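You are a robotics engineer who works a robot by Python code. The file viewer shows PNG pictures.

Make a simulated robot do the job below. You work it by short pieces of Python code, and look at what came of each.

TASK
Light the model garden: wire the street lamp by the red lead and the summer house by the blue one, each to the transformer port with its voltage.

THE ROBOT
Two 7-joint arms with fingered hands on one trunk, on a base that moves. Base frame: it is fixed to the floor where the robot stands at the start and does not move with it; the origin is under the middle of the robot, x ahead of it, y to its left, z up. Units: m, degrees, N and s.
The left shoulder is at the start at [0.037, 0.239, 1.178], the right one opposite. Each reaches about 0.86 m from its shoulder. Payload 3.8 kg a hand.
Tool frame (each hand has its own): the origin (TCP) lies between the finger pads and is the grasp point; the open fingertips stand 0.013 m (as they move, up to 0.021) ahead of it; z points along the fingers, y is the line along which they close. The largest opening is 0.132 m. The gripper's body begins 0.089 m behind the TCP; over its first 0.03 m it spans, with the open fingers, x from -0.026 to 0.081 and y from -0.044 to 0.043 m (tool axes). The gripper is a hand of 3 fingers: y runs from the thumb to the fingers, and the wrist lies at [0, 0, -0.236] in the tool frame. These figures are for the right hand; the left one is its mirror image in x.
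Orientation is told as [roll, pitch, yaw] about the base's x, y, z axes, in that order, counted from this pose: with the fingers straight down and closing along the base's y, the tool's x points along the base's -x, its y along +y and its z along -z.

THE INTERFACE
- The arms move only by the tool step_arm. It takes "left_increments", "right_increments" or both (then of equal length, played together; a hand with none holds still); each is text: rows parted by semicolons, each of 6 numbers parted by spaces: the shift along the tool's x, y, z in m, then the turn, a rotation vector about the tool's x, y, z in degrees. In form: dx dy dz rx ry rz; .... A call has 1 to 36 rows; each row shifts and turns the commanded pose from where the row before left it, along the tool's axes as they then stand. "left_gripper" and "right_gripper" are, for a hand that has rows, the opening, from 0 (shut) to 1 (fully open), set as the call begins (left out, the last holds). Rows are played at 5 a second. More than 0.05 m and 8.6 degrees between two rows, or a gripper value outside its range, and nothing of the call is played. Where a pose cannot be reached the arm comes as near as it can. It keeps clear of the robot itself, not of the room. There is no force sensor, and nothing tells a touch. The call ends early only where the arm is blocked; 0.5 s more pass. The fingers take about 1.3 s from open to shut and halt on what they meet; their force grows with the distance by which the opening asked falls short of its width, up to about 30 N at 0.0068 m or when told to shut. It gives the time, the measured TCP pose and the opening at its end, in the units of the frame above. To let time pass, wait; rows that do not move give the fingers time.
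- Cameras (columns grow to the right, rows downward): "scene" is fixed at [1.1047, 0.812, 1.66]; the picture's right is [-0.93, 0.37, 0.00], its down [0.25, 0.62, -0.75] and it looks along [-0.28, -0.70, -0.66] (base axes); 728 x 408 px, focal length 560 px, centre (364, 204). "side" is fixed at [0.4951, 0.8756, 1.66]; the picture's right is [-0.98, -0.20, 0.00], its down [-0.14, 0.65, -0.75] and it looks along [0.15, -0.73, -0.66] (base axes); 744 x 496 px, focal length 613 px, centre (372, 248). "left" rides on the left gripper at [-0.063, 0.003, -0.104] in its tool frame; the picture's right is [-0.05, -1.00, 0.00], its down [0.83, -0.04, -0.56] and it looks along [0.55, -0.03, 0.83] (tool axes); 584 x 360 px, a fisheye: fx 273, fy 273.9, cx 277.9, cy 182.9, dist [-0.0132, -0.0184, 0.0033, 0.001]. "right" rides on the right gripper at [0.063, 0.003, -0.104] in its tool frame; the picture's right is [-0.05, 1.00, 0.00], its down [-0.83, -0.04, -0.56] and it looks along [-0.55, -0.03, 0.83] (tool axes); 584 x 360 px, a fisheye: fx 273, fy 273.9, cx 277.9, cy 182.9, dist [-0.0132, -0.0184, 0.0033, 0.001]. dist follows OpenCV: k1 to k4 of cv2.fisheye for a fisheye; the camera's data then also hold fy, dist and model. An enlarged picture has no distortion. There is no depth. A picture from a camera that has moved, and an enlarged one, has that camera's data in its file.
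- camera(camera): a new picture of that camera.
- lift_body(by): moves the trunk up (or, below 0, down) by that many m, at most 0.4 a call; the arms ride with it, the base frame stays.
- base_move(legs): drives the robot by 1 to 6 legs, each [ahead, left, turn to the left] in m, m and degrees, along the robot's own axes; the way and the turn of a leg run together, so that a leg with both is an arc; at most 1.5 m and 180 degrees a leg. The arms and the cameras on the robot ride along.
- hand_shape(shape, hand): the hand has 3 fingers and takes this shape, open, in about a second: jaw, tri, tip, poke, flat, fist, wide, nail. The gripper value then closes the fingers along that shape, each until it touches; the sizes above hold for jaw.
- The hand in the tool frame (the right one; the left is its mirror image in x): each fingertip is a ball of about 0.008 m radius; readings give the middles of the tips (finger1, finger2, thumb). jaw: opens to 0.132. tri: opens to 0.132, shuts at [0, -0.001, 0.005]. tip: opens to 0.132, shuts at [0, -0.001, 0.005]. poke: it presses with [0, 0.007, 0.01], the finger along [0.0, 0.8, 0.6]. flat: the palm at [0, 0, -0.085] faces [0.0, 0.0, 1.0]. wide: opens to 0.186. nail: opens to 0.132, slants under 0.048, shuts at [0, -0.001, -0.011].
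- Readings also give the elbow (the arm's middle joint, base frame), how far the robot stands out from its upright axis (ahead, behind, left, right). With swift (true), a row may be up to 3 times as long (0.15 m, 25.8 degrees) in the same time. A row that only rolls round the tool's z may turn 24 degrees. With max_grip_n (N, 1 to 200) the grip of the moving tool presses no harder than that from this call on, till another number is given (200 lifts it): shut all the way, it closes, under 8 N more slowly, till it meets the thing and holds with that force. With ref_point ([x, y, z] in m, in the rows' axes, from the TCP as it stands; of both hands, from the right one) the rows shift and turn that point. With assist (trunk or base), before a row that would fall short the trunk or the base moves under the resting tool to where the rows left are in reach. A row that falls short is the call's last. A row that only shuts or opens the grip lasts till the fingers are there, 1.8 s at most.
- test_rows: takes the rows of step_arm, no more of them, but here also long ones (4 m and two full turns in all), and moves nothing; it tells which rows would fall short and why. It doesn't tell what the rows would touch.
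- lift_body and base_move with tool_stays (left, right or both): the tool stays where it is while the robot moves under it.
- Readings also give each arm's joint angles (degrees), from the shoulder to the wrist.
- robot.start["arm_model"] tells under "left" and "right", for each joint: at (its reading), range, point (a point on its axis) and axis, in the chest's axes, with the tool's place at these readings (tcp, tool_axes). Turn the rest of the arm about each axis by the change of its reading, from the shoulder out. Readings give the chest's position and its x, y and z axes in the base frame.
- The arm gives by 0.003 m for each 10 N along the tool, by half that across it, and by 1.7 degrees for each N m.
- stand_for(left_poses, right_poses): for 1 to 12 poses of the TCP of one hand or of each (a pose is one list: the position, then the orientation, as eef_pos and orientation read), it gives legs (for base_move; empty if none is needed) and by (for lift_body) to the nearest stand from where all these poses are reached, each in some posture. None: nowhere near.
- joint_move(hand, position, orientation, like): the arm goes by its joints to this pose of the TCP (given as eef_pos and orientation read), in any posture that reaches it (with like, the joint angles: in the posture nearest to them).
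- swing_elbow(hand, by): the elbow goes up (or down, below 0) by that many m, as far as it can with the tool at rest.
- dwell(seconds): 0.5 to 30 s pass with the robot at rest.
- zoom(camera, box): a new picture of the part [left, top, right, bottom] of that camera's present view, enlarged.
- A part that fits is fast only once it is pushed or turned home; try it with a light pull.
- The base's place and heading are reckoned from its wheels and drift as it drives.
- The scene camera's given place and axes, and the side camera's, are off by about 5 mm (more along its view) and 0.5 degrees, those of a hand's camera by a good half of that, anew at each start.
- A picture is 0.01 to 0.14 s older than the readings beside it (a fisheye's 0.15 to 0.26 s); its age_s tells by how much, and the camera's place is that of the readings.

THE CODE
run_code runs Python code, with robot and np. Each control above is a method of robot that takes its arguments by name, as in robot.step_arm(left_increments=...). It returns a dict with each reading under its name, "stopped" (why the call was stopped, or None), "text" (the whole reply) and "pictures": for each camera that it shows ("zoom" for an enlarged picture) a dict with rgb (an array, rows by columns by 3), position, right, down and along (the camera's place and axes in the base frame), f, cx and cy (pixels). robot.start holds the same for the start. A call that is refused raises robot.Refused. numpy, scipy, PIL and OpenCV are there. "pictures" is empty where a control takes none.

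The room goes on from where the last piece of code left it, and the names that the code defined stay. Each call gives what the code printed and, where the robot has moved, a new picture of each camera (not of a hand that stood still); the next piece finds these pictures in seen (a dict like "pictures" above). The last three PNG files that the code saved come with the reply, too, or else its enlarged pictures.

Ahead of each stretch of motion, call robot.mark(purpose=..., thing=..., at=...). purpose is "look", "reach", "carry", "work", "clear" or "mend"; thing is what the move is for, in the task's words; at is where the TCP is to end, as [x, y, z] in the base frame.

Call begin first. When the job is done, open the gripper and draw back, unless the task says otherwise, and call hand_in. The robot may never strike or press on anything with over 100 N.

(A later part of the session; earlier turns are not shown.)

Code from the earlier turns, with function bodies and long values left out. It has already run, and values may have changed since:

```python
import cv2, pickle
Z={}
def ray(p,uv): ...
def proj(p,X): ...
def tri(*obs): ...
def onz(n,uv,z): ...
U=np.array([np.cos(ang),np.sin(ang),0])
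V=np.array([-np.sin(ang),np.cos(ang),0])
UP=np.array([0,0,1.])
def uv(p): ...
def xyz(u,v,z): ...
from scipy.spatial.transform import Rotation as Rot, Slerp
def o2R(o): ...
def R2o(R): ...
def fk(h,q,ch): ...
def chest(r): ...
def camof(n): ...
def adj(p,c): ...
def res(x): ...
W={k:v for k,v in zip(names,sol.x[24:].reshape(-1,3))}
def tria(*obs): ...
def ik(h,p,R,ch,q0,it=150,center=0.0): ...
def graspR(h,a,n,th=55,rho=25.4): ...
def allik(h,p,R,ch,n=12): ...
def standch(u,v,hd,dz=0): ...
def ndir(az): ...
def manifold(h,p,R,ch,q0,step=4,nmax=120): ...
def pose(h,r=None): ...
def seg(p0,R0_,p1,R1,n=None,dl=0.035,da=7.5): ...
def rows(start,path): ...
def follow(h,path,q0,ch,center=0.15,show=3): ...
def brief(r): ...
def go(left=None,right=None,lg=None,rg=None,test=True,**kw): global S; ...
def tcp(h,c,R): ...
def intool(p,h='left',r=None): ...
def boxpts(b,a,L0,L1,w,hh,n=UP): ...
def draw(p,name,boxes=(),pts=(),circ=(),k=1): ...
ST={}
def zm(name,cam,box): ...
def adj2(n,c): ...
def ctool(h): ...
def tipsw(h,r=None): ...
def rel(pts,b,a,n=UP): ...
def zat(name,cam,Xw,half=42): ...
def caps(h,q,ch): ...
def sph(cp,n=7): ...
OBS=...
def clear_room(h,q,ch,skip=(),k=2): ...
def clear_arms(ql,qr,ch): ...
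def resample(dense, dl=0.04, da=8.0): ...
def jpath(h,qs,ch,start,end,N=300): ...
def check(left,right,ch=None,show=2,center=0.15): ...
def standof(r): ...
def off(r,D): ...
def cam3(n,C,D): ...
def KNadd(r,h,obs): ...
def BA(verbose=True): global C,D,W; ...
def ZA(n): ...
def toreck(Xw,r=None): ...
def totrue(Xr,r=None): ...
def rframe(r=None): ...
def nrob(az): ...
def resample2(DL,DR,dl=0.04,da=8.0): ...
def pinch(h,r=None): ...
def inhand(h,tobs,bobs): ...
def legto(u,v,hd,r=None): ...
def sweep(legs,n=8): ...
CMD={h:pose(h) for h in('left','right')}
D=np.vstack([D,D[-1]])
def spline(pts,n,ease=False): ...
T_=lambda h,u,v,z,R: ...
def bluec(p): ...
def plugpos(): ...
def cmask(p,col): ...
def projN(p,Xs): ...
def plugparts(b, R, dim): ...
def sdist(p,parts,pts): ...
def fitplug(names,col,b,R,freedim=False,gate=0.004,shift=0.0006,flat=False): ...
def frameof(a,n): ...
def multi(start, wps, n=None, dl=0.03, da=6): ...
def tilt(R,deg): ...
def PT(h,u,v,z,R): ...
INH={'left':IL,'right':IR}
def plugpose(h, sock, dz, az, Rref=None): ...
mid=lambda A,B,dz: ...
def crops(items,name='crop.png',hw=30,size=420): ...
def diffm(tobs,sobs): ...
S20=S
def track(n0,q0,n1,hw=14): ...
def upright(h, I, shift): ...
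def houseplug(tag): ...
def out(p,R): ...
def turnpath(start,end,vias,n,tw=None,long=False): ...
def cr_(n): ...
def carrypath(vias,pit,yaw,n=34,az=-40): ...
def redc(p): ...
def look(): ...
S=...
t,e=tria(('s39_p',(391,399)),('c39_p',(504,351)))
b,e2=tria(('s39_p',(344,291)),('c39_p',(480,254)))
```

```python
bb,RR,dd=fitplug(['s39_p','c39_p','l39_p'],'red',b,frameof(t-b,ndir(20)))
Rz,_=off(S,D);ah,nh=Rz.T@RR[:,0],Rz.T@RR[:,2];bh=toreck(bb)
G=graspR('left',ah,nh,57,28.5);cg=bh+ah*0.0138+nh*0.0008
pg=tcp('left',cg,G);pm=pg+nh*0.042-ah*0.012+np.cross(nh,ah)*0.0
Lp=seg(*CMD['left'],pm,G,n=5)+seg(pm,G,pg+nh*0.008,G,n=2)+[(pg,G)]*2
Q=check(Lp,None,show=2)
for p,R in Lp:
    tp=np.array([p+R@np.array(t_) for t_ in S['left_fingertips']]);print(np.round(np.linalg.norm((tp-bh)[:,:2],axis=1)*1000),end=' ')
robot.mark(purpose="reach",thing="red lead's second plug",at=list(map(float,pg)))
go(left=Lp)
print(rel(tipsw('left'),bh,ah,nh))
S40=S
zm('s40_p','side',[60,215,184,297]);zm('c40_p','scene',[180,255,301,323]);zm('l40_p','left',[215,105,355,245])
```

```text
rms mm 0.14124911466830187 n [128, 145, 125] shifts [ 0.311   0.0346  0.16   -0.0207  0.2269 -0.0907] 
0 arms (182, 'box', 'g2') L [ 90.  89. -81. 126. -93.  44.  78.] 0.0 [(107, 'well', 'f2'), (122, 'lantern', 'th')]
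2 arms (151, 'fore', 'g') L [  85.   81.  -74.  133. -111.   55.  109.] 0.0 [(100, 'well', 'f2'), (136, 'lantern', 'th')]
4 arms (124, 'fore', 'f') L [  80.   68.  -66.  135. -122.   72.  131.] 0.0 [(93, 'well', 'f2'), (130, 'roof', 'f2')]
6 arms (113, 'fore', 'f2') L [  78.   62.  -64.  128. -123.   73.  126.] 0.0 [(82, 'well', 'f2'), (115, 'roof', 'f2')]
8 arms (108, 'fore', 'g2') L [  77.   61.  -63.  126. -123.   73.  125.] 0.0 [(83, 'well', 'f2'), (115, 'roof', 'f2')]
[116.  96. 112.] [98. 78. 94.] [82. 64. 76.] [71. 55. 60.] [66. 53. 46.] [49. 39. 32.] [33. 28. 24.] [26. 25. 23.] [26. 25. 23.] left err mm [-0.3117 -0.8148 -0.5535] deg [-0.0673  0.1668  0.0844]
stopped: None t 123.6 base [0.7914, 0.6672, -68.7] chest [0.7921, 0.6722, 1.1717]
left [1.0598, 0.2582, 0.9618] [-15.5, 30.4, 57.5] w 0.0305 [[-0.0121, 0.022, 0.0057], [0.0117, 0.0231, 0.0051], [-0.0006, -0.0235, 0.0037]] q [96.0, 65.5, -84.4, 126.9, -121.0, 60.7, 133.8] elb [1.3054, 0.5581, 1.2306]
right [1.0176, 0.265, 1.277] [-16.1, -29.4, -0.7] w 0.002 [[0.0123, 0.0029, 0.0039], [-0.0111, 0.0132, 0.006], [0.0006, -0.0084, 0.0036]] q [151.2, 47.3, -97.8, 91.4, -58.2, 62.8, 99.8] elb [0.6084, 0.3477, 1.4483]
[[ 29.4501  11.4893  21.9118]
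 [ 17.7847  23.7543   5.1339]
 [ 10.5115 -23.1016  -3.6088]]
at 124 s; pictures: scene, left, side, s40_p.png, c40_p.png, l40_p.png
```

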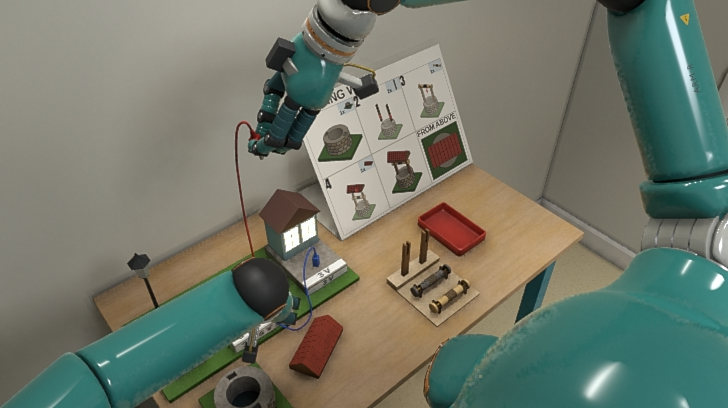

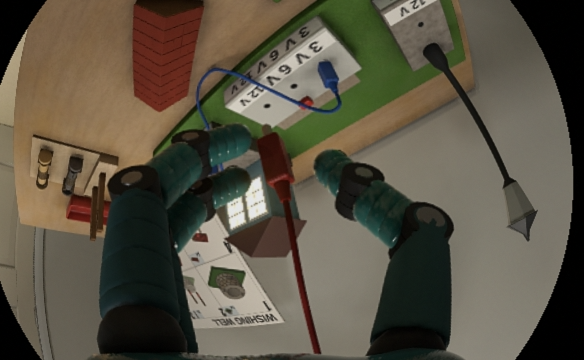

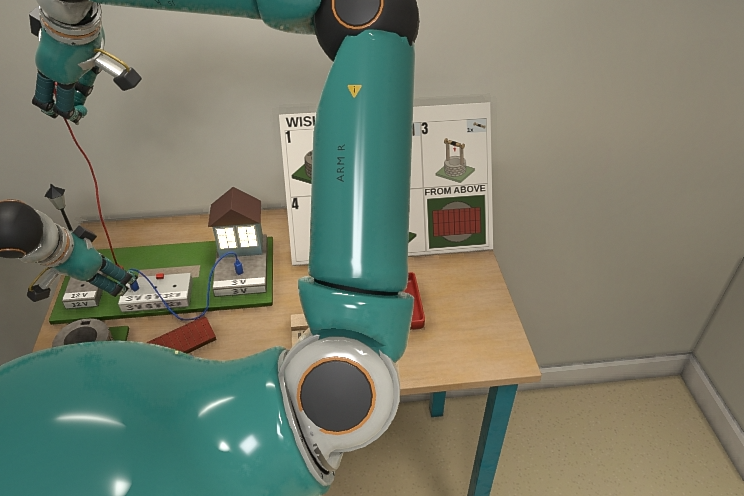

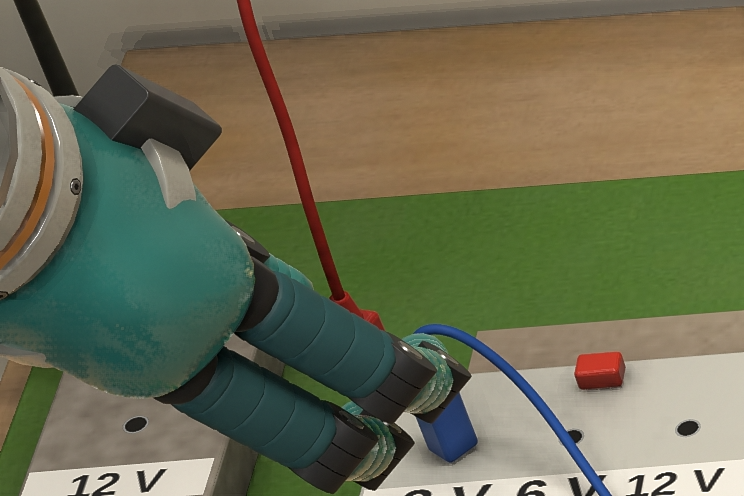

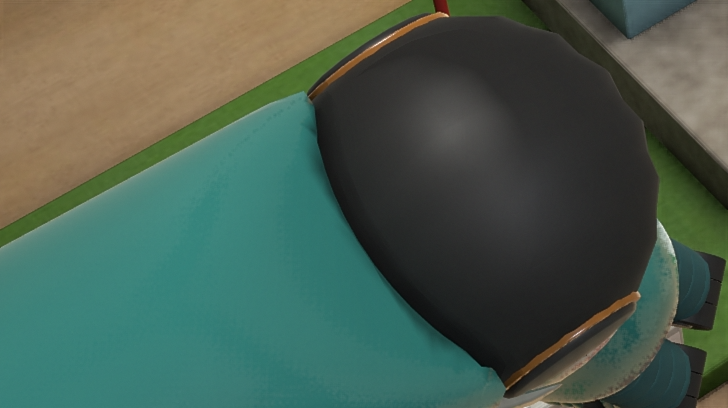

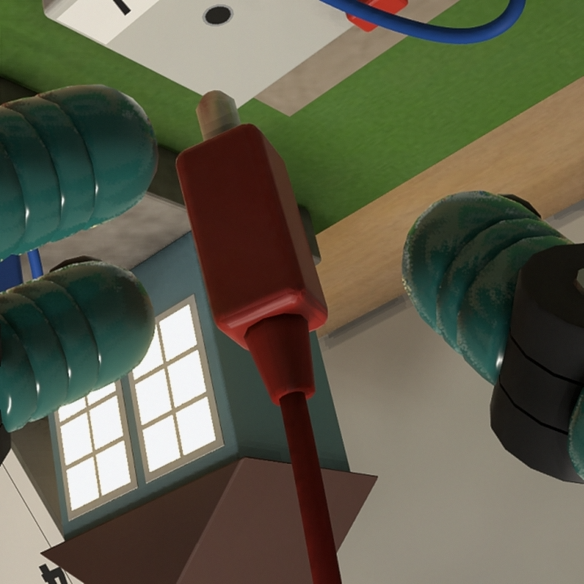

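```python
zm('s40_p','side',[60,215,184,297]);zm('l40_p','left',[215,105,355,245])
crops([('s39_p',(345,295),[((344,291),2)]),('s40_p',(345,295),[((339,297),2)])],hw=35,size=400)
b_,e=tria(('s40_p',(339,297)),('l40_p',(293,391)));print(rel([toreck(b_)],bh,ah,nh),e)
print(proj(ZA('l40_p'),bb),proj(ZA('l40_p'),bb+RR[:,0]*0.0415),proj(ZA('s40_p'),bb))
b2_,R2_,_=fitplug(['l40_p'],'red',bb,RR,shift=0.0001);print(rel([toreck(b2_)],bh,ah,nh),uv(R2_[:,0]),np.degrees(np.arctan2(R2_[:,2]@U,R2_[:,2]@V)))
```

```text
[[0.7362 0.1413 1.9747]] [0.1, 0.1]
[301.4032 401.0086] [226.6148 121.5744] [341.5483 290.4475]
rms mm 0.2767015143270183 n [121] shifts [0.0002 0.0002] 
[[-0.6765 -0.0921  3.2288]] [-0.0514  0.0474 -0.9976] 31.079071330944384
at 124 s; pictures: l40_p.png, crop.png, fit.png
```

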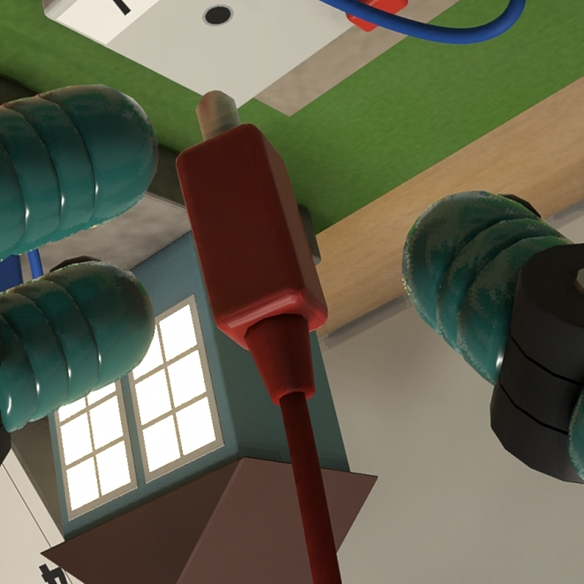

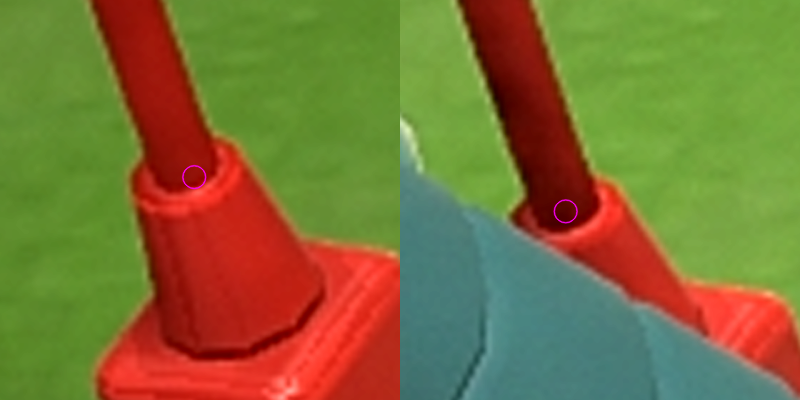

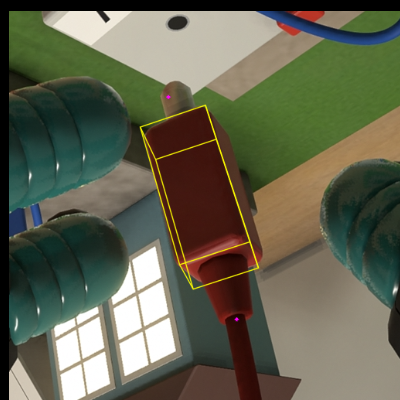

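```python
p1=pg+nh*0.0019+ah*0.0003
go(left=[(p1,G)]*2)
go(left=[(p1,G)]*5,lg=0.0,max_grip_n=7)
S41=S
zm('s41_p','side',[60,215,184,297]);zm('l41_p','left',[215,105,355,245]);zm('r41_p','right',[215,105,355,245])
```

```text
left err mm [-1.2174  0.9887  0.2678] deg [-0.0672  0.1668 -0.0156]
stopped: None t 124.1 base [0.7914, 0.6671, -68.7] chest [0.7921, 0.6722, 1.1717]
left [1.0589, 0.2619, 0.9623] [-15.5, 30.4, 57.4] w 0.0305 [[-0.0121, 0.022, 0.0057], [0.0117, 0.0231, 0.0051], [-0.0006, -0.0235, 0.0037]] q [95.9, 65.6, -84.4, 127.4, -121.2, 60.9, 134.0] elb [1.3061, 0.5599, 1.225]
right [1.0175, 0.265, 1.2769] [-16.1, -29.2, -0.8] w 0.002 [[0.0123, 0.0029, 0.0039], [-0.0111, 0.0132, 0.006], [0.0006, -0.0084, 0.0036]] q [151.2, 47.3, -97.8, 91.4, -58.2, 62.8, 99.8] elb [0.6084, 0.3477, 1.4483]
left err mm [-1.0174  0.7887  0.2678] deg [-0.0672  0.1668 -0.0156]
stopped: None t 126.4 base [0.7914, 0.6671, -68.7] chest [0.7921, 0.6721, 1.1717]
left [1.0591, 0.2617, 0.9623] [-15.5, 30.4, 57.4] w 0.004 [[-0.0121, 0.0031, 0.0037], [0.012, 0.0129, 0.0061], [-0.0004, -0.0102, 0.0032]] q [95.9, 65.7, -84.4, 127.4, -121.2, 60.9, 134.0] elb [1.3061, 0.5599, 1.225]
right [1.0175, 0.2649, 1.2768] [-16.1, -29.2, -0.8] w 0.002 [[0.0123, 0.0029, 0.0039], [-0.0111, 0.0132, 0.006], [0.0006, -0.0084, 0.0036]] q [151.2, 47.3, -97.8, 91.4, -58.2, 62.8, 99.8] elb [0.6084, 0.3477, 1.4483]
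at 126 s; pictures: scene, left, side, s41_p.png, l41_p.png, r41_p.png
```

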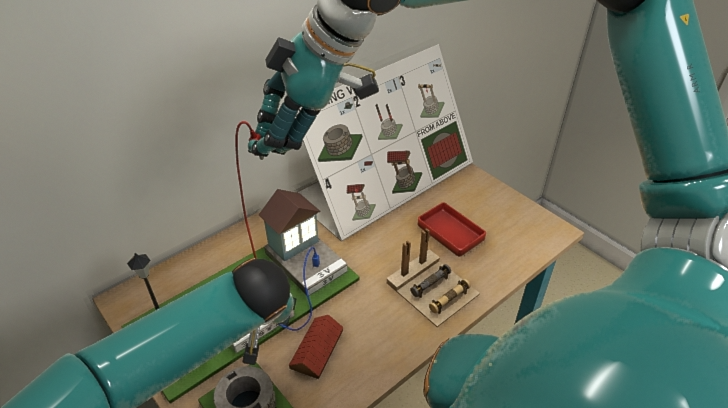

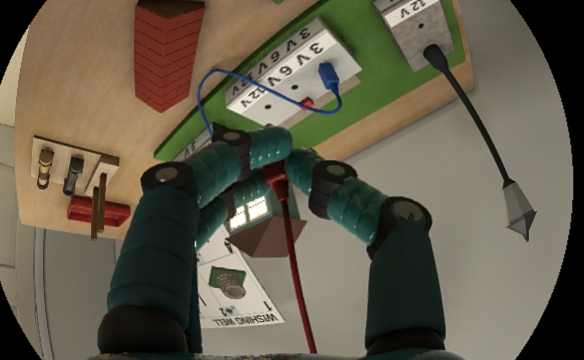

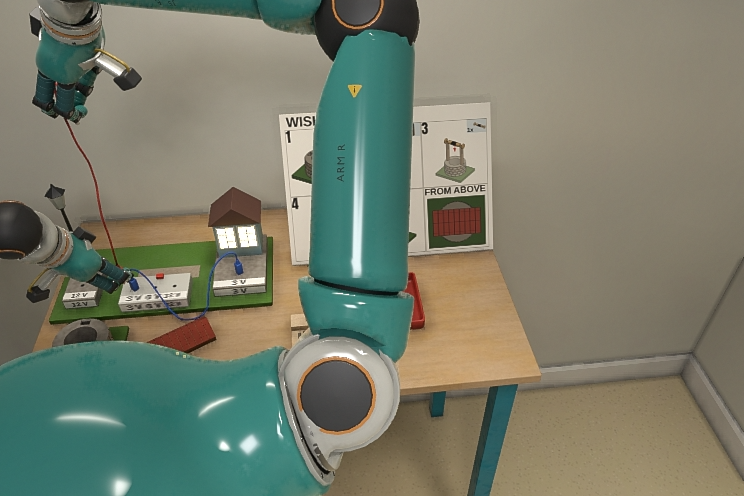

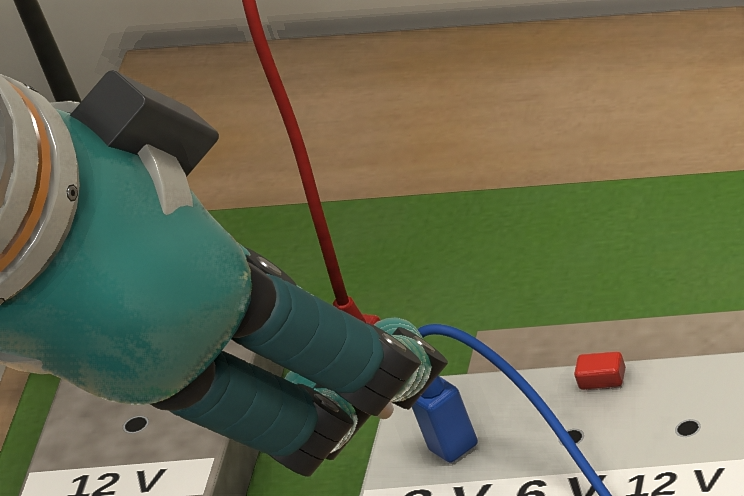

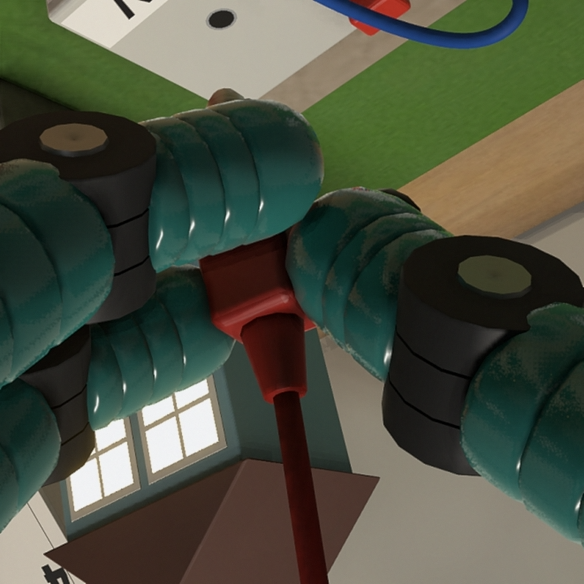

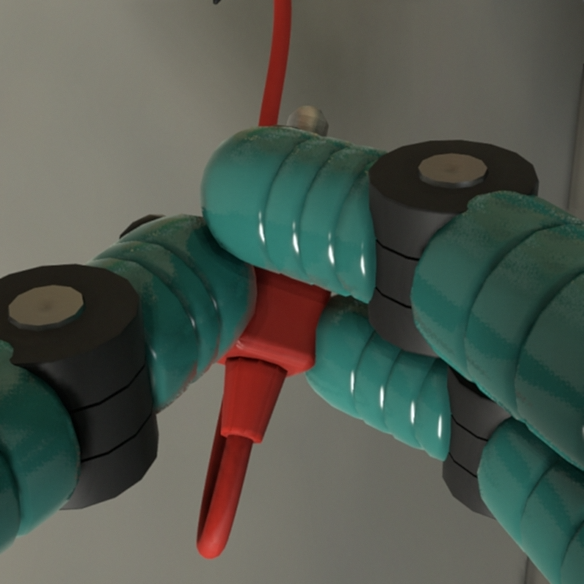

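```python
p=robot.camera(camera='right')['pictures']['right'];Z['r41']=p;ST['r41']=S
zm('r41_b','right',[420,20,560,340])
c_,e=tria(('s20_l',(110,64)),('c20_l',(163,62)));print('box centre in left tool',intool(toreck(c_,S20),'left',S20)*1000,e)
```

```text
box centre in left tool [  33.9649   -0.6711 -122.1881] [0.3, 0.3]
at 126 s; pictures: r41_b.png
```

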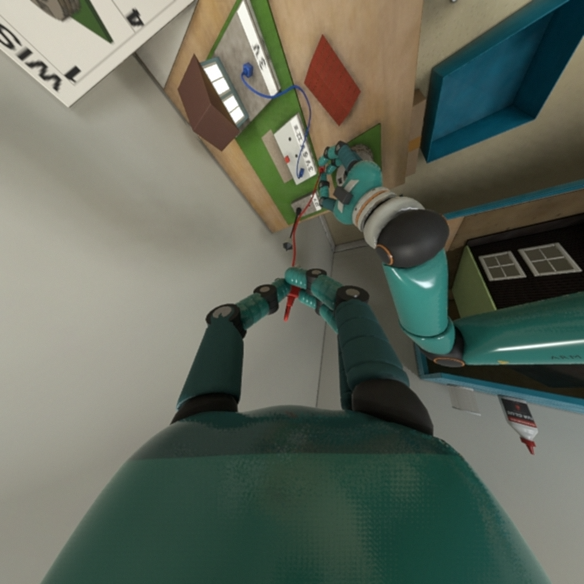

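```python
pc=ZA('r41')
print('floor',uv(onz(pc,(443,38),0)),[uv(onz(pc,(478,77),z)) for z in(0.72,0.8,0.9)])
for q in[(470,303),(470,280),(520,115),(515,160),(520,270)]:
    o,d=ray(pc,q);print(q,[np.round(uv(o+d*(u_-uv(o)[0])/uv(d)[0]),2) for u_ in(1.55,1.8,2.1)])
OBS['blueT3']=([1.088,-0.195,0.8],[1.104,-0.179,0.895]);OBS['blueH']=([0.894,-0.217,0.8],[0.91,-0.201,0.895])
GL=graspR('left',-UP,ndir(42),57,28.5)
for az in(-25,-40,-55):
    GR=graspR('right',-UP,ndir(az),50,26)
    q,e,m,el=ik('right',*PT('right',1.024,-0.187,0.856,GR),chest(S),[96,54,-99,92,-91,32,86],center=0.1);print(az,np.round(q),clear_room('right',q,chest(S),k=5))
    ql,e,m,el=ik('left',*PT('left',1.198,-0.209,0.856,GL),chest(S),[86,61,-89,96,-89,33,66],center=0.1);print(np.round(ql),uv(el),clear_room('left',ql,chest(S),k=5),clear_arms(ql,q,chest(S)))
zm('s41_t','side',[100,250,224,332])
```

```text
floor [1.8224 0.1739 0.    ] [array([1.4953, 0.166 , 0.72  ]), array([1.4252, 0.1424, 0.8   ]), array([1.3375, 0.1128, 0.9   ])]
(470, 303) [array([1.55, 0.08, 1.29]), array([1.8 , 0.12, 1.27]), array([2.1 , 0.17, 1.25])]
(470, 280) [array([1.55, 0.08, 1.24]), array([1.8 , 0.11, 1.2 ]), array([2.1 , 0.16, 1.15])]
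(520, 115) [array([1.55, 0.28, 0.82]), array([1.8, 0.4, 0.6]), array([2.1 , 0.55, 0.34])]
(515, 160) [array([1.55, 0.22, 0.96]), array([1.8 , 0.32, 0.81]), array([2.1 , 0.44, 0.62])]
(520, 270) [array([1.55, 0.2 , 1.23]), array([1.8 , 0.29, 1.18]), array([2.1 , 0.4 , 1.13])]
-25 [  76.   32.  -73.   97. -146.   66.  130.] [(-3, 'trafo', 'f2'), (21, 'roof', 'f2'), (25, 'redbtn', 'g2'), (33, 'table', 'f2'), (37, 'blueT3', 'g2')]
[ 75.  66. -76.  90. -91.  39.  56.] [1.4474 0.1353 1.1476] [(-1, 'lplinth', 'f2'), (17, 'lpost', 'th2'), (32, 'well', 'f'), (35, 'table', 'f2'), (45, 'lantern', 'hand')] (128, 'g', 'g')
-40 [  75.   37.  -71.   96. -137.   54.  111.] [(-3, 'trafo', 'f2'), (22, 'roof', 'f2'), (26, 'redbtn', 'th2'), (33, 'table', 'f2'), (40, 'blueT3', 'g2')]
[ 75.  66. -76.  90. -91.  39.  56.] [1.4474 0.1353 1.1476] [(-1, 'lplinth', 'f2'), (17, 'lpost', 'th2'), (32, 'well', 'f'), (35, 'table', 'f2'), (45, 'lantern', 'hand')] (137, 'g2', 'g2')
-55 [  80.   41.  -78.   91. -118.   40.   88.] [(-3, 'trafo', 'f2'), (22, 'redbtn', 'th2'), (24, 'roof', 'f2'), (33, 'table', 'f2'), (43, 'blueT3', 'g2')]
[ 75.  66. -76.  90. -91.  39.  56.] [1.4474 0.1353 1.1476] [(-1, 'lplinth', 'f2'), (17, 'lpost', 'th2'), (32, 'well', 'f'), (35, 'table', 'f2'), (45, 'lantern', 'hand')] (140, 'g2', 'g2')
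at 126 s; pictures: s41_t.png
```

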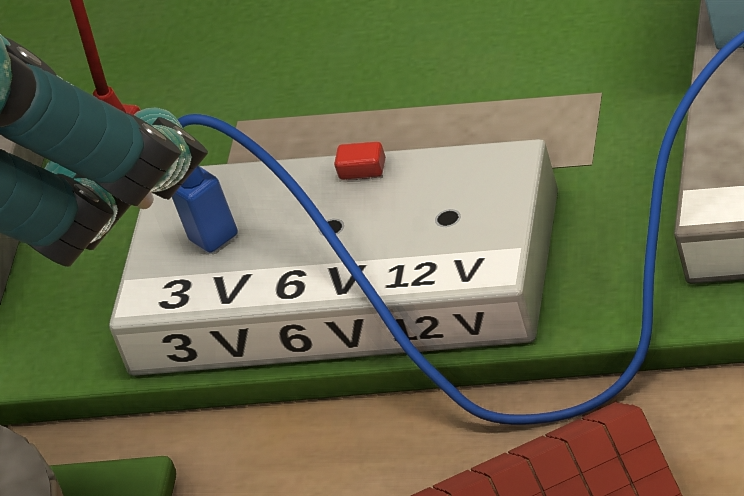

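```python
GR=graspR('right',-UP,ndir(-38),53,26)
Rp=multi(CMD['right'],[PT('right',1.025,-0.11,1.12,GR),PT('right',1.018,-0.155,1.0,GR),PT('right',1.02,-0.175,0.935,GR)],n=13)
Lp=[CMD['left']]*2+multi(CMD['left'],[PT('left',1.15,-0.135,0.955,graspR('left',-UP,ndir(34),57,28.5)),PT('left',1.195,-0.19,0.92,GL)],n=11)
print([round(np.linalg.norm(a_[0]-b_[0]),3) for a_,b_ in zip(Lp,Rp)])
Q=check(Lp,Rp,show=3)
robot.mark(purpose="carry",thing="red lead",at=list(map(float,Lp[-1][0])))
go(left=Lp,right=Rp,lg=0.0,rg=0.0,max_grip_n=14)
S42=S
zm('s42_a','side',[20,190,230,330]);zm('l42_p','left',[215,105,355,245]);zm('r42_p','right',[215,105,355,245])
```

```text
[np.float64(0.291), np.float64(0.265), np.float64(0.242), np.float64(0.224), np.float64(0.209), np.float64(0.197), np.float64(0.189), np.float64(0.185), np.float64(0.183), np.float64(0.183), np.float64(0.184), np.float64(0.186), np.float64(0.189)]
0 arms (93, 'fore', 'g2') L [  90.   65.  -77.  127. -122.   65.  132.] 0.0 [(82, 'well', 'f2'), (89, 'blueT3', 'th2')] R [141.  49. -86.  97. -70.  66. 108.] 0.0 [(268, 'lantern', 'g2'), (321, 'lpost', 'g2')]
3 arms (78, 'box', 'g2') L [  80.   69.  -67.  125. -118.   64.  116.] 0.0 [(82, 'well', 'f2'), (86, 'blueT3', 'th2')] R [125.  51. -78. 109. -89.  67. 119.] 0.0 [(216, 'lantern', 'g2'), (258, 'house', 'th2')]
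6 arms (94, 'box', 'g2') L [  77.   74.  -65.  119. -109.   56.   95.] 0.0 [(75, 'lantern', 'th'), (77, 'well', 'f2')] R [ 112.   50.  -77.  113. -104.   65.  123.] 0.0 [(175, 'lantern', 'g2'), (185, 'house', 'th2')]
9 arms (127, 'g', 'g2') L [  76.   75.  -66.  111. -100.   51.   78.] 0.0 [(46, 'lantern', 'th'), (59, 'lpost', 'th')] R [ 100.   47.  -77.  109. -115.   62.  120.] 0.0 [(118, 'house', 'th2'), (127, 'blueT3', 'g2')]
12 arms (138, 'g2', 'g2') L [ 75.  72. -68.  99. -92.  48.  61.] 0.0 [(24, 'lantern', 'th'), (34, 'lpost', 'th2')] R [  89.   42.  -76.  102. -124.   59.  117.] 0.0 [(59, 'blueT3', 'g2'), (66, 'house', 'th')]
left err mm [-0.5432  0.2687  1.1084] deg [ 0.2288  0.1579 -0.1325]
right err mm [-0.9279 -0.9498  0.9842] deg [-0.1022 -0.0515  0.1225]
stopped: None t 129.5 base [0.7914, 0.6671, -68.7] chest [0.791, 0.6722, 1.1714]
left [1.2004, 0.2167, 0.9223] [-16.9, 28.6, 33.9] w 0.003 [[-0.0123, -0.0002, 0.0013], [0.0121, 0.0121, 0.0042], [0.0003, -0.0094, 0.0028]] q [88.9, 73.5, -88.2, 98.5, -83.4, 38.5, 58.9] elb [1.3316, 0.6085, 1.2136]
right [1.0171, 0.1691, 0.9366] [-18.4, -32.8, -1.6] w 0.002 [[0.0123, 0.0029, 0.0039], [-0.0111, 0.0132, 0.006], [0.0006, -0.0084, 0.0036]] q [121.2, 37.5, -118.2, 101.7, -118.6, 29.1, 142.1] elb [0.6593, 0.2569, 1.3069]
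at 129 s; pictures: scene, right, left, side, s42_a.png, l42_p.png, r42_p.png
```

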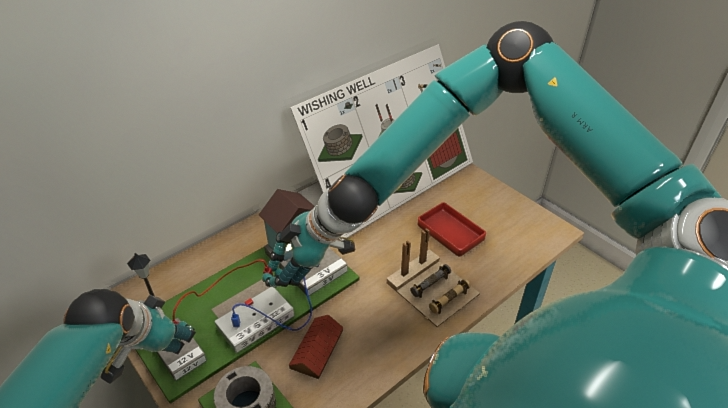

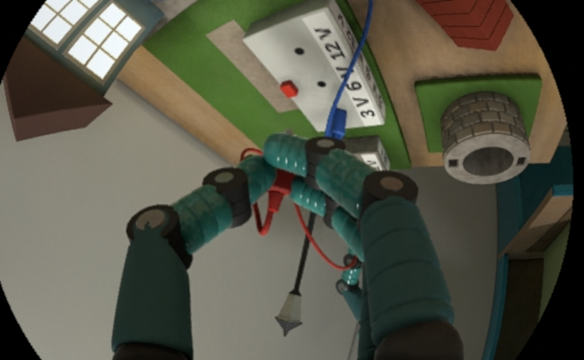

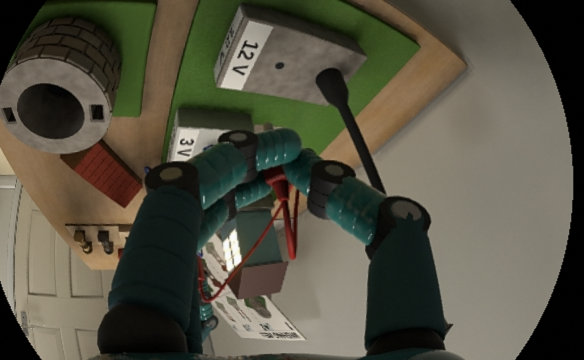

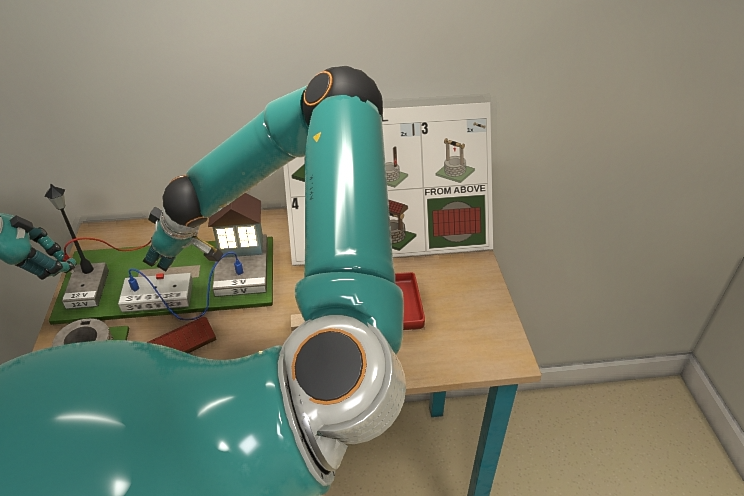

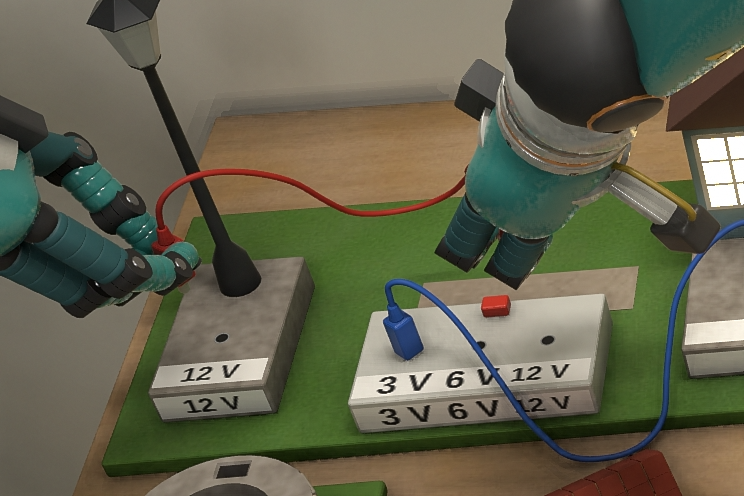

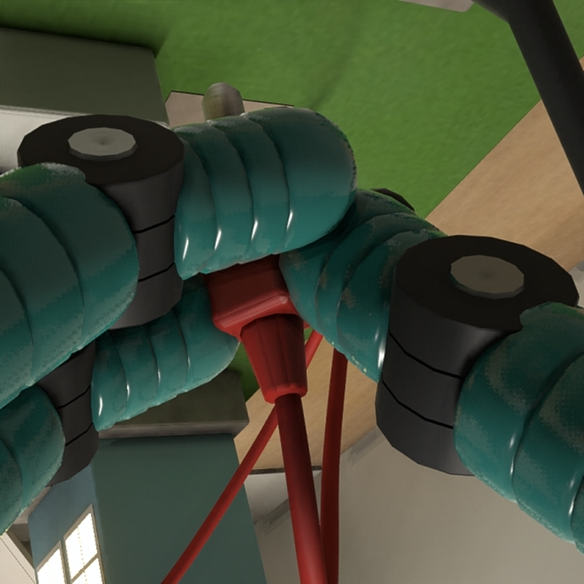

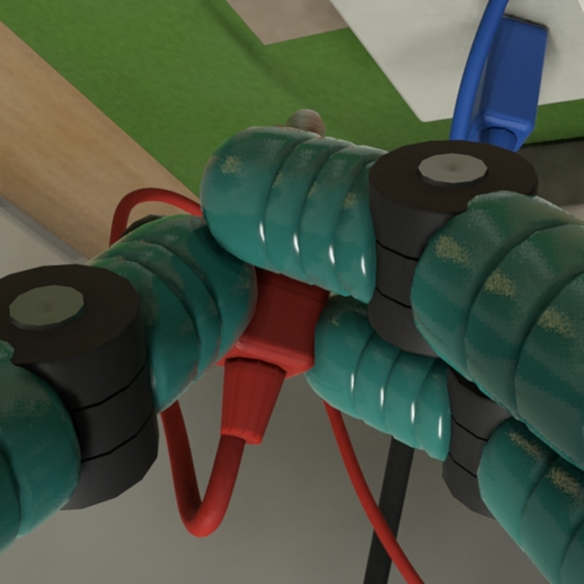

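```python
zm('s42_l','side',[10,225,134,307]);zm('c42_r','scene',[210,245,331,313]);zm('c42_l','scene',[130,295,251,363])
```

```text
at 129 s; pictures: s42_l.png, c42_r.png, c42_l.png
```

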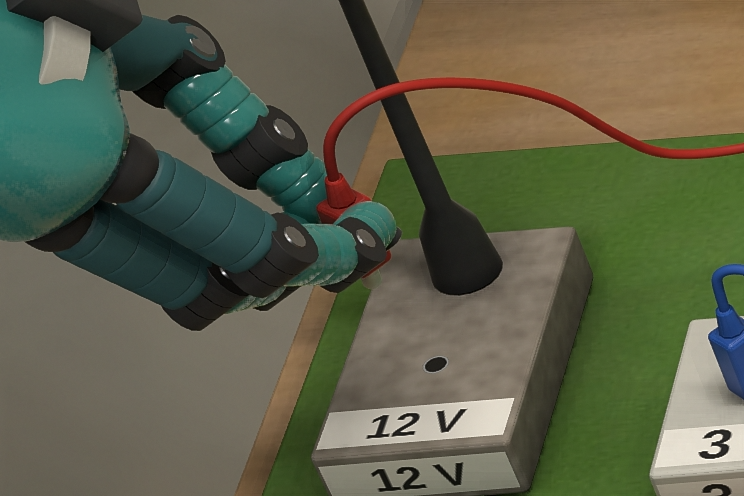

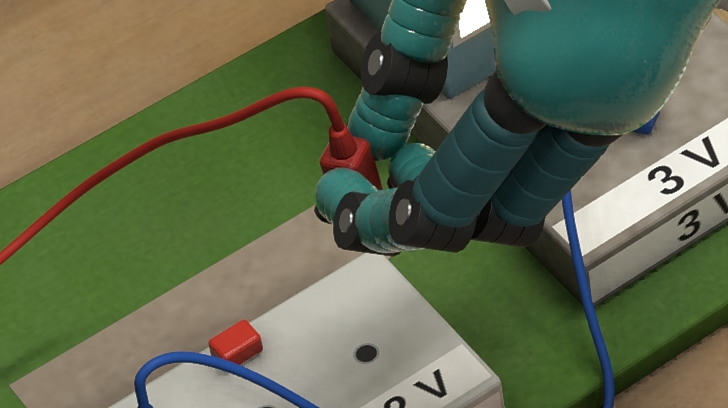

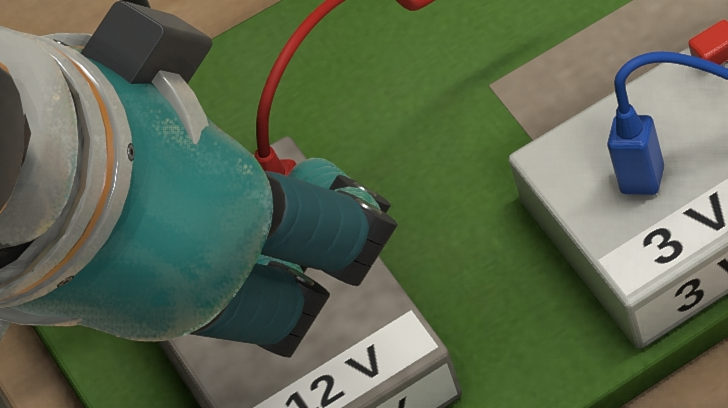

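```python
zat('l42_o','left',pinch('right')+[0,0,-0.008],26);zat('r42_o','right',pinch('left')+[0,0,-0.008],26);zm('s42_r','side',[100,225,224,307])
```

```text
at 129 s; pictures: l42_o.png, r42_o.png, s42_r.png
```

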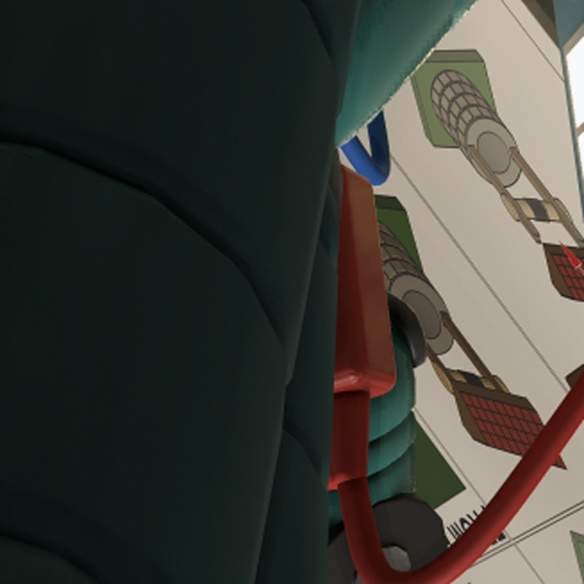

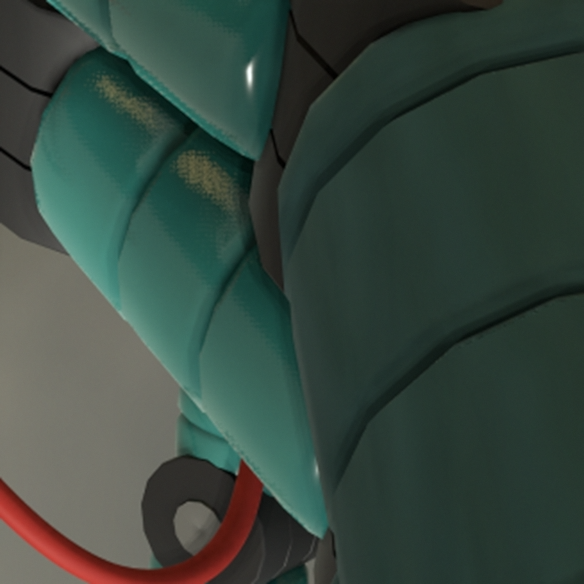

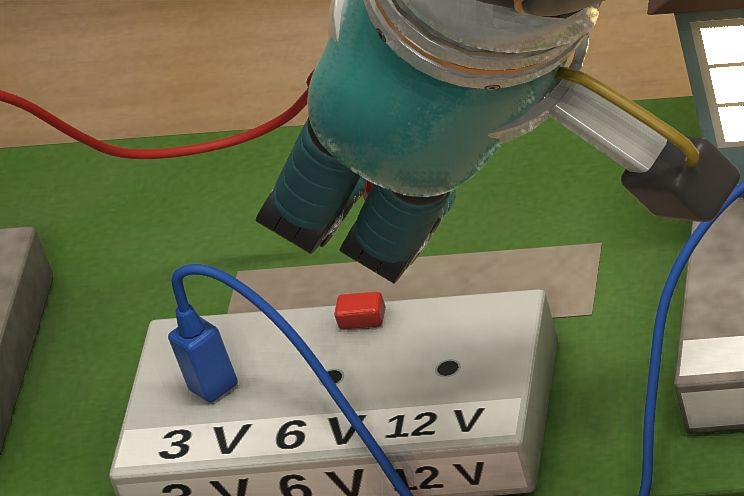

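```python
IL=inhand('left',[('l42_p',(223,102)),('s42_l',(373,280))],[('l42_p',(286,394)),('s42_l',(335,178)),('c42_l',(263,154))])
b_,e=tria(('r42_p',(240,437)),('c42_r',(338,131)),('l42_o',(348,482)));print(intool(toreck(b_),'right')*1000,e)
o,d=ray(ZA('r42_p'),(306,128));k0=(b_-o)@d;print('perp',np.linalg.norm(o+k0*d-b_))
for dk in(-0.008,-0.004,0,0.004,0.008,0.012):
    t_=o+(k0+dk)*d;a_=(t_-b_)/np.linalg.norm(t_-b_)
    print(dk,round(np.linalg.norm(t_-b_)*1000,1),intool(toreck(t_),'right')*1000,uv(a_),proj(ZA('l42_o'),b_+a_*0.034)-proj(ZA('l42_o'),b_+a_*0.009),proj(ZA('c42_r'),b_+a_*0.034)-proj(ZA('c42_r'),b_+a_*0.009))
t_=o+(k0+0.003)*d
bb,RR,dd=fitplug(['r42_p','c42_r','l42_o'],'red',b_,frameof(t_-b_,ndir(-38)),gate=0.0012)
print(uv(RR[:,0]),intool(toreck(bb),'right')*1000,intool(toreck(bb+RR[:,0]*0.0415),'right')*1000)
```

```text
left tip [-8.2786  7.5274 28.3641] [0.2, 0.2] boot [13.2412 -2.0332 -5.9059] [0.4, 0.4, 0.5] len 41.58055477247573 dir uv [ 0.0485 -0.0072 -0.9988]
[-18.9938  -2.3155  -4.3365] [1.0, 1.6, 0.8]
perp 0.03741215270834825
-0.008 38.3 [17.7731  5.8345  2.4046] [-0.5856  0.3769 -0.7177] [-115.0785 -120.8611] [67.8229 35.1265]
-0.004 37.6 [16.2088  5.9209  6.085 ] [-0.5254  0.3263 -0.7858] [-103.423  -139.1982] [61.6606 39.0373]
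0 37.4 [14.6445  6.0073  9.7654] [-0.458   0.2708 -0.8467] [ -90.4691 -156.5159] [54.7107 42.5961]
0.004 37.6 [13.0802  6.0937 13.4458] [-0.3853  0.2122 -0.898 ] [ -76.5741 -172.2431] [47.181  45.6748]
0.008 38.3 [11.5159  6.1802 17.1263] [-0.3101  0.1526 -0.9384] [ -62.1832 -185.9555] [39.3349 48.1923]
0.012 39.3 [ 9.9516  6.2666 20.8067] [-0.2349  0.094  -0.9675] [ -47.7591 -197.4318] [31.4477 50.1245]
rms mm 0.36813031594738327 n [129, 75, 153] shifts [-0.1086  0.1193  0.1721  0.9243  0.284   0.034 ] 
[-0.4477  0.2086 -0.8695] [-19.0942  -2.7558  -4.2008] [17.6338  4.8019 13.5807]
at 129 s; pictures: fit.png
```

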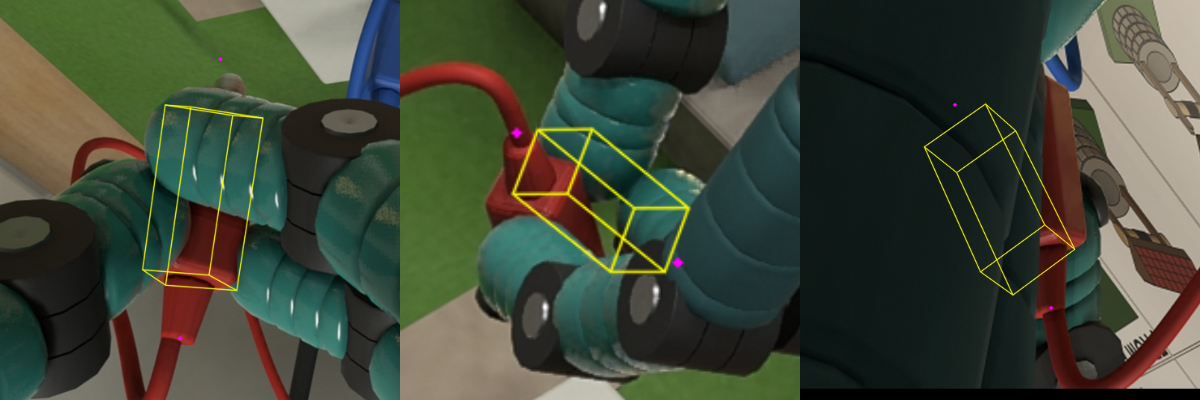

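```python
from PIL import Image
ims={c:robot.camera(camera=c)['pictures'][c]['rgb'] for c in ['scene','side','left','right']}
Image.fromarray(ims['scene']).save('a_scene.png');Image.fromarray(ims['side']).save('a_side.png')
Image.fromarray(np.hstack([ims['left'],ims['right']])).save('a_hands.png')
```

```text
at 129 s; pictures: a_scene.png, a_side.png, a_hands.png
```

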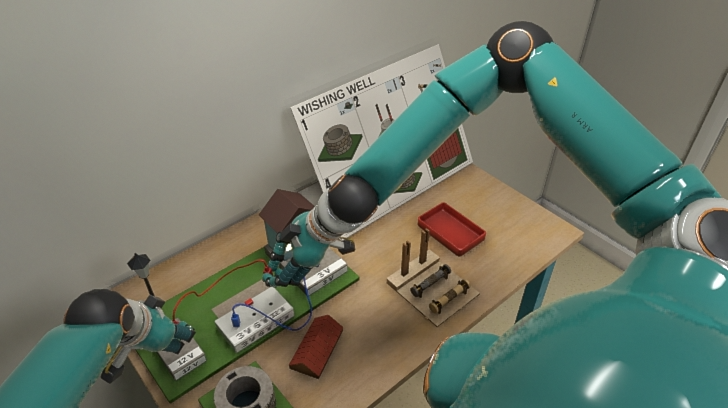

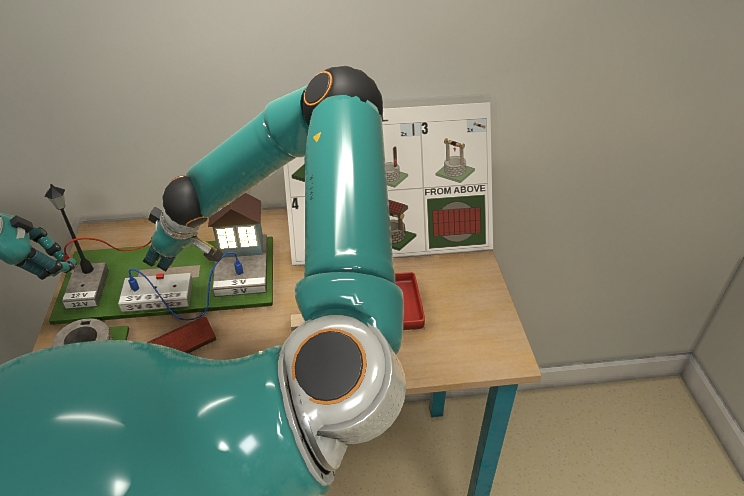

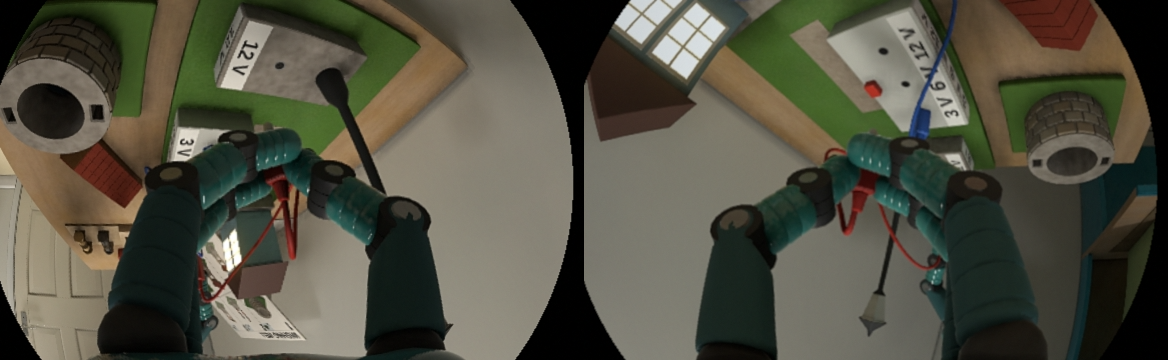

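```python
INH['left']=IL
INH['right']=(np.array([7.6,6.4,26.3])/1000,np.array([-19.0,-2.3,-4.3])/1000)
hl=plugpose('left',W['lamp'],0.008,42,Rref=CMD['left'][1])
hr=plugpose('right',W['T12'],0.010,-38,Rref=CMD['right'][1])
for h,q in(('left',hl),('right',hr)):
    print(h,uv(q[0]),uv(CMD[h][0]),np.degrees(Rot.from_matrix(q[1]@CMD[h][1].T).as_rotvec()))
    tips=np.array([q[0]+q[1]@np.array(t) for t in S[h+'_fingertips']]);print('tips',[uv(t) for t in tips])
    print('boot',uv(q[0]+q[1]@INH[h][1]),'tip',uv(q[0]+q[1]@INH[h][0]))
Lp=seg(*CMD['left'],*hl,n=5);Rp=seg(*CMD['right'],*hr,n=5)
Q=check(Lp,Rp,show=1)
# at full insertion
Lf=[(hl[0]-UP*0.018,hl[1])];Rf=[(hr[0]-UP*0.020,hr[1])]
Q=check(Lp+Lf,Rp+Rf,show=5)
print(D)
```

```text
left [ 1.2111 -0.2028  0.8769] [ 1.2066 -0.1821  0.9212] [-0.2815  2.9199  0.    ]
tips [array([ 1.2208, -0.2006,  0.8696]), array([ 1.1946, -0.1965,  0.877 ]), array([ 1.2135, -0.2123,  0.877 ])]
boot [ 1.2034 -0.2054  0.8891] tip [ 1.2034 -0.2054  0.8476]
right [ 1.0185 -0.1781  0.8752] [ 1.0185 -0.1671  0.9356] [ 1.628  -7.2317 -0.    ]
tips [array([ 1.0131, -0.174 ,  0.8638]), array([ 1.0361, -0.1733,  0.8751]), array([ 1.0153, -0.1866,  0.8739])]
boot [ 1.0287 -0.1834  0.891 ] tip [ 1.0287 -0.1834  0.8496]
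0 arms (138, 'g2', 'g2') L [ 85.  73. -84.  97. -85.  39.  58.] 0.0 [(28, 'lantern', 'th'), (30, 'lpost', 'th2')] R [ 102.   42.  -96.  102. -123.   44.  129.] 0.0 [(52, 'blueT3', 'g2'), (61, 'house', 'th')]
1 arms (139, 'g2', 'g2') L [ 82.  72. -82.  95. -85.  39.  57.] 0.0 [(26, 'lpost', 'th2'), (33, 'lantern', 'th')] R [  92.   42.  -85.  101. -127.   49.  123.] 0.0 [(47, 'blueT3', 'g2'), (53, 'trafo', 'f2')]
2 arms (140, 'g2', 'g2') L [ 80.  70. -79.  94. -85.  40.  55.] 0.0 [(23, 'lpost', 'th2'), (37, 'lplinth', 'f2')] R [  85.   42.  -78.  100. -130.   51.  119.] 0.0 [(40, 'trafo', 'f2'), (44, 'blueT3', 'g2')]
3 arms (141, 'g2', 'g2') L [ 77.  69. -77.  92. -84.  40.  53.] 0.0 [(19, 'lpost', 'th2'), (28, 'lplinth', 'f2')] R [  79.   41.  -74.   99. -133.   51.  116.] 0.0 [(28, 'trafo', 'f2'), (44, 'blueT3', 'g2')]
4 arms (142, 'g2', 'g2') L [ 76.  68. -76.  90. -84.  40.  51.] 0.0 [(16, 'lpost', 'th2'), (19, 'lplinth', 'f2')] R [  75.   39.  -70.   98. -135.   51.  114.] 0.0 [(16, 'trafo', 'f2'), (38, 'redbtn', 'th2')]
0 arms (138, 'g2', 'g2') L [ 85.  73. -84.  97. -85.  39.  58.] 0.0 [(28, 'lantern', 'th'), (30, 'lpost', 'th2')] R [ 102.   42.  -96.  102. -123.   44.  129.] 0.0 [(52, 'blueT3', 'g2'), (61, 'house', 'th')]
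5 arms (142, 'g2', 'g2') L [ 73.  67. -75.  88. -85.  39.  50.] 0.0 [(1, 'lplinth', 'f2'), (16, 'lpost', 'th2')] R [  71.   38.  -68.   97. -137.   51.  112.] 0.0 [(-4, 'trafo', 'f2'), (21, 'roof', 'f2')]
[[-0.0001  0.     -0.0005]
 [ 0.0025  0.0011  0.0006]
 [-0.0016 -0.0038 -0.0039]]
at 129 s; pictures: none, as the robot has not moved
```

```python
robot.mark(purpose='carry',thing='red lead plugs to the street lamp socket and the 12 V port',at=[float(x) for x in hl[0]])
Lp=multi(CMD['left'],[hl],n=5);Rp=multi(CMD['right'],[hr],n=5)
go(left=Lp,right=Rp)
zm('l43_p','left',[235,80,315,160]);zm('r43_p','right',[245,85,325,165])
zm('s43_l','side',[30,240,154,322])
```

```text
left err mm [ 0.3581 -0.435   0.7531] deg [-0.1245 -0.2899  0.0684]
right err mm [-1.4065 -0.5271  1.122 ] deg [-0.17    0.1098  0.0706]
stopped: None t 131.0 base [0.7914, 0.6671, -68.7] chest [0.791, 0.6723, 1.1713]
left [1.2122, 0.1979, 0.8777] [-15.9, 31.0, 34.6] w 0.003 [[-0.0123, -0.0002, 0.0013], [0.0121, 0.0121, 0.0042], [0.0003, -0.0094, 0.0028]] q [82.6, 68.6, -86.4, 89.5, -78.2, 34.8, 49.8] elb [1.325, 0.5931, 1.1796]
right [1.0201, 0.1591, 0.8763] [-16.1, -39.8, -3.0] w 0.002 [[0.0123, 0.0029, 0.0039], [-0.0111, 0.0132, 0.006], [0.0006, -0.0084, 0.0036]] q [103.7, 39.8, -108.9, 98.4, -138.1, 29.3, 147.8] elb [0.6314, 0.2287, 1.218]
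at 131 s; pictures: scene, right, left, side, l43_p.png, r43_p.png, s43_l.png
```

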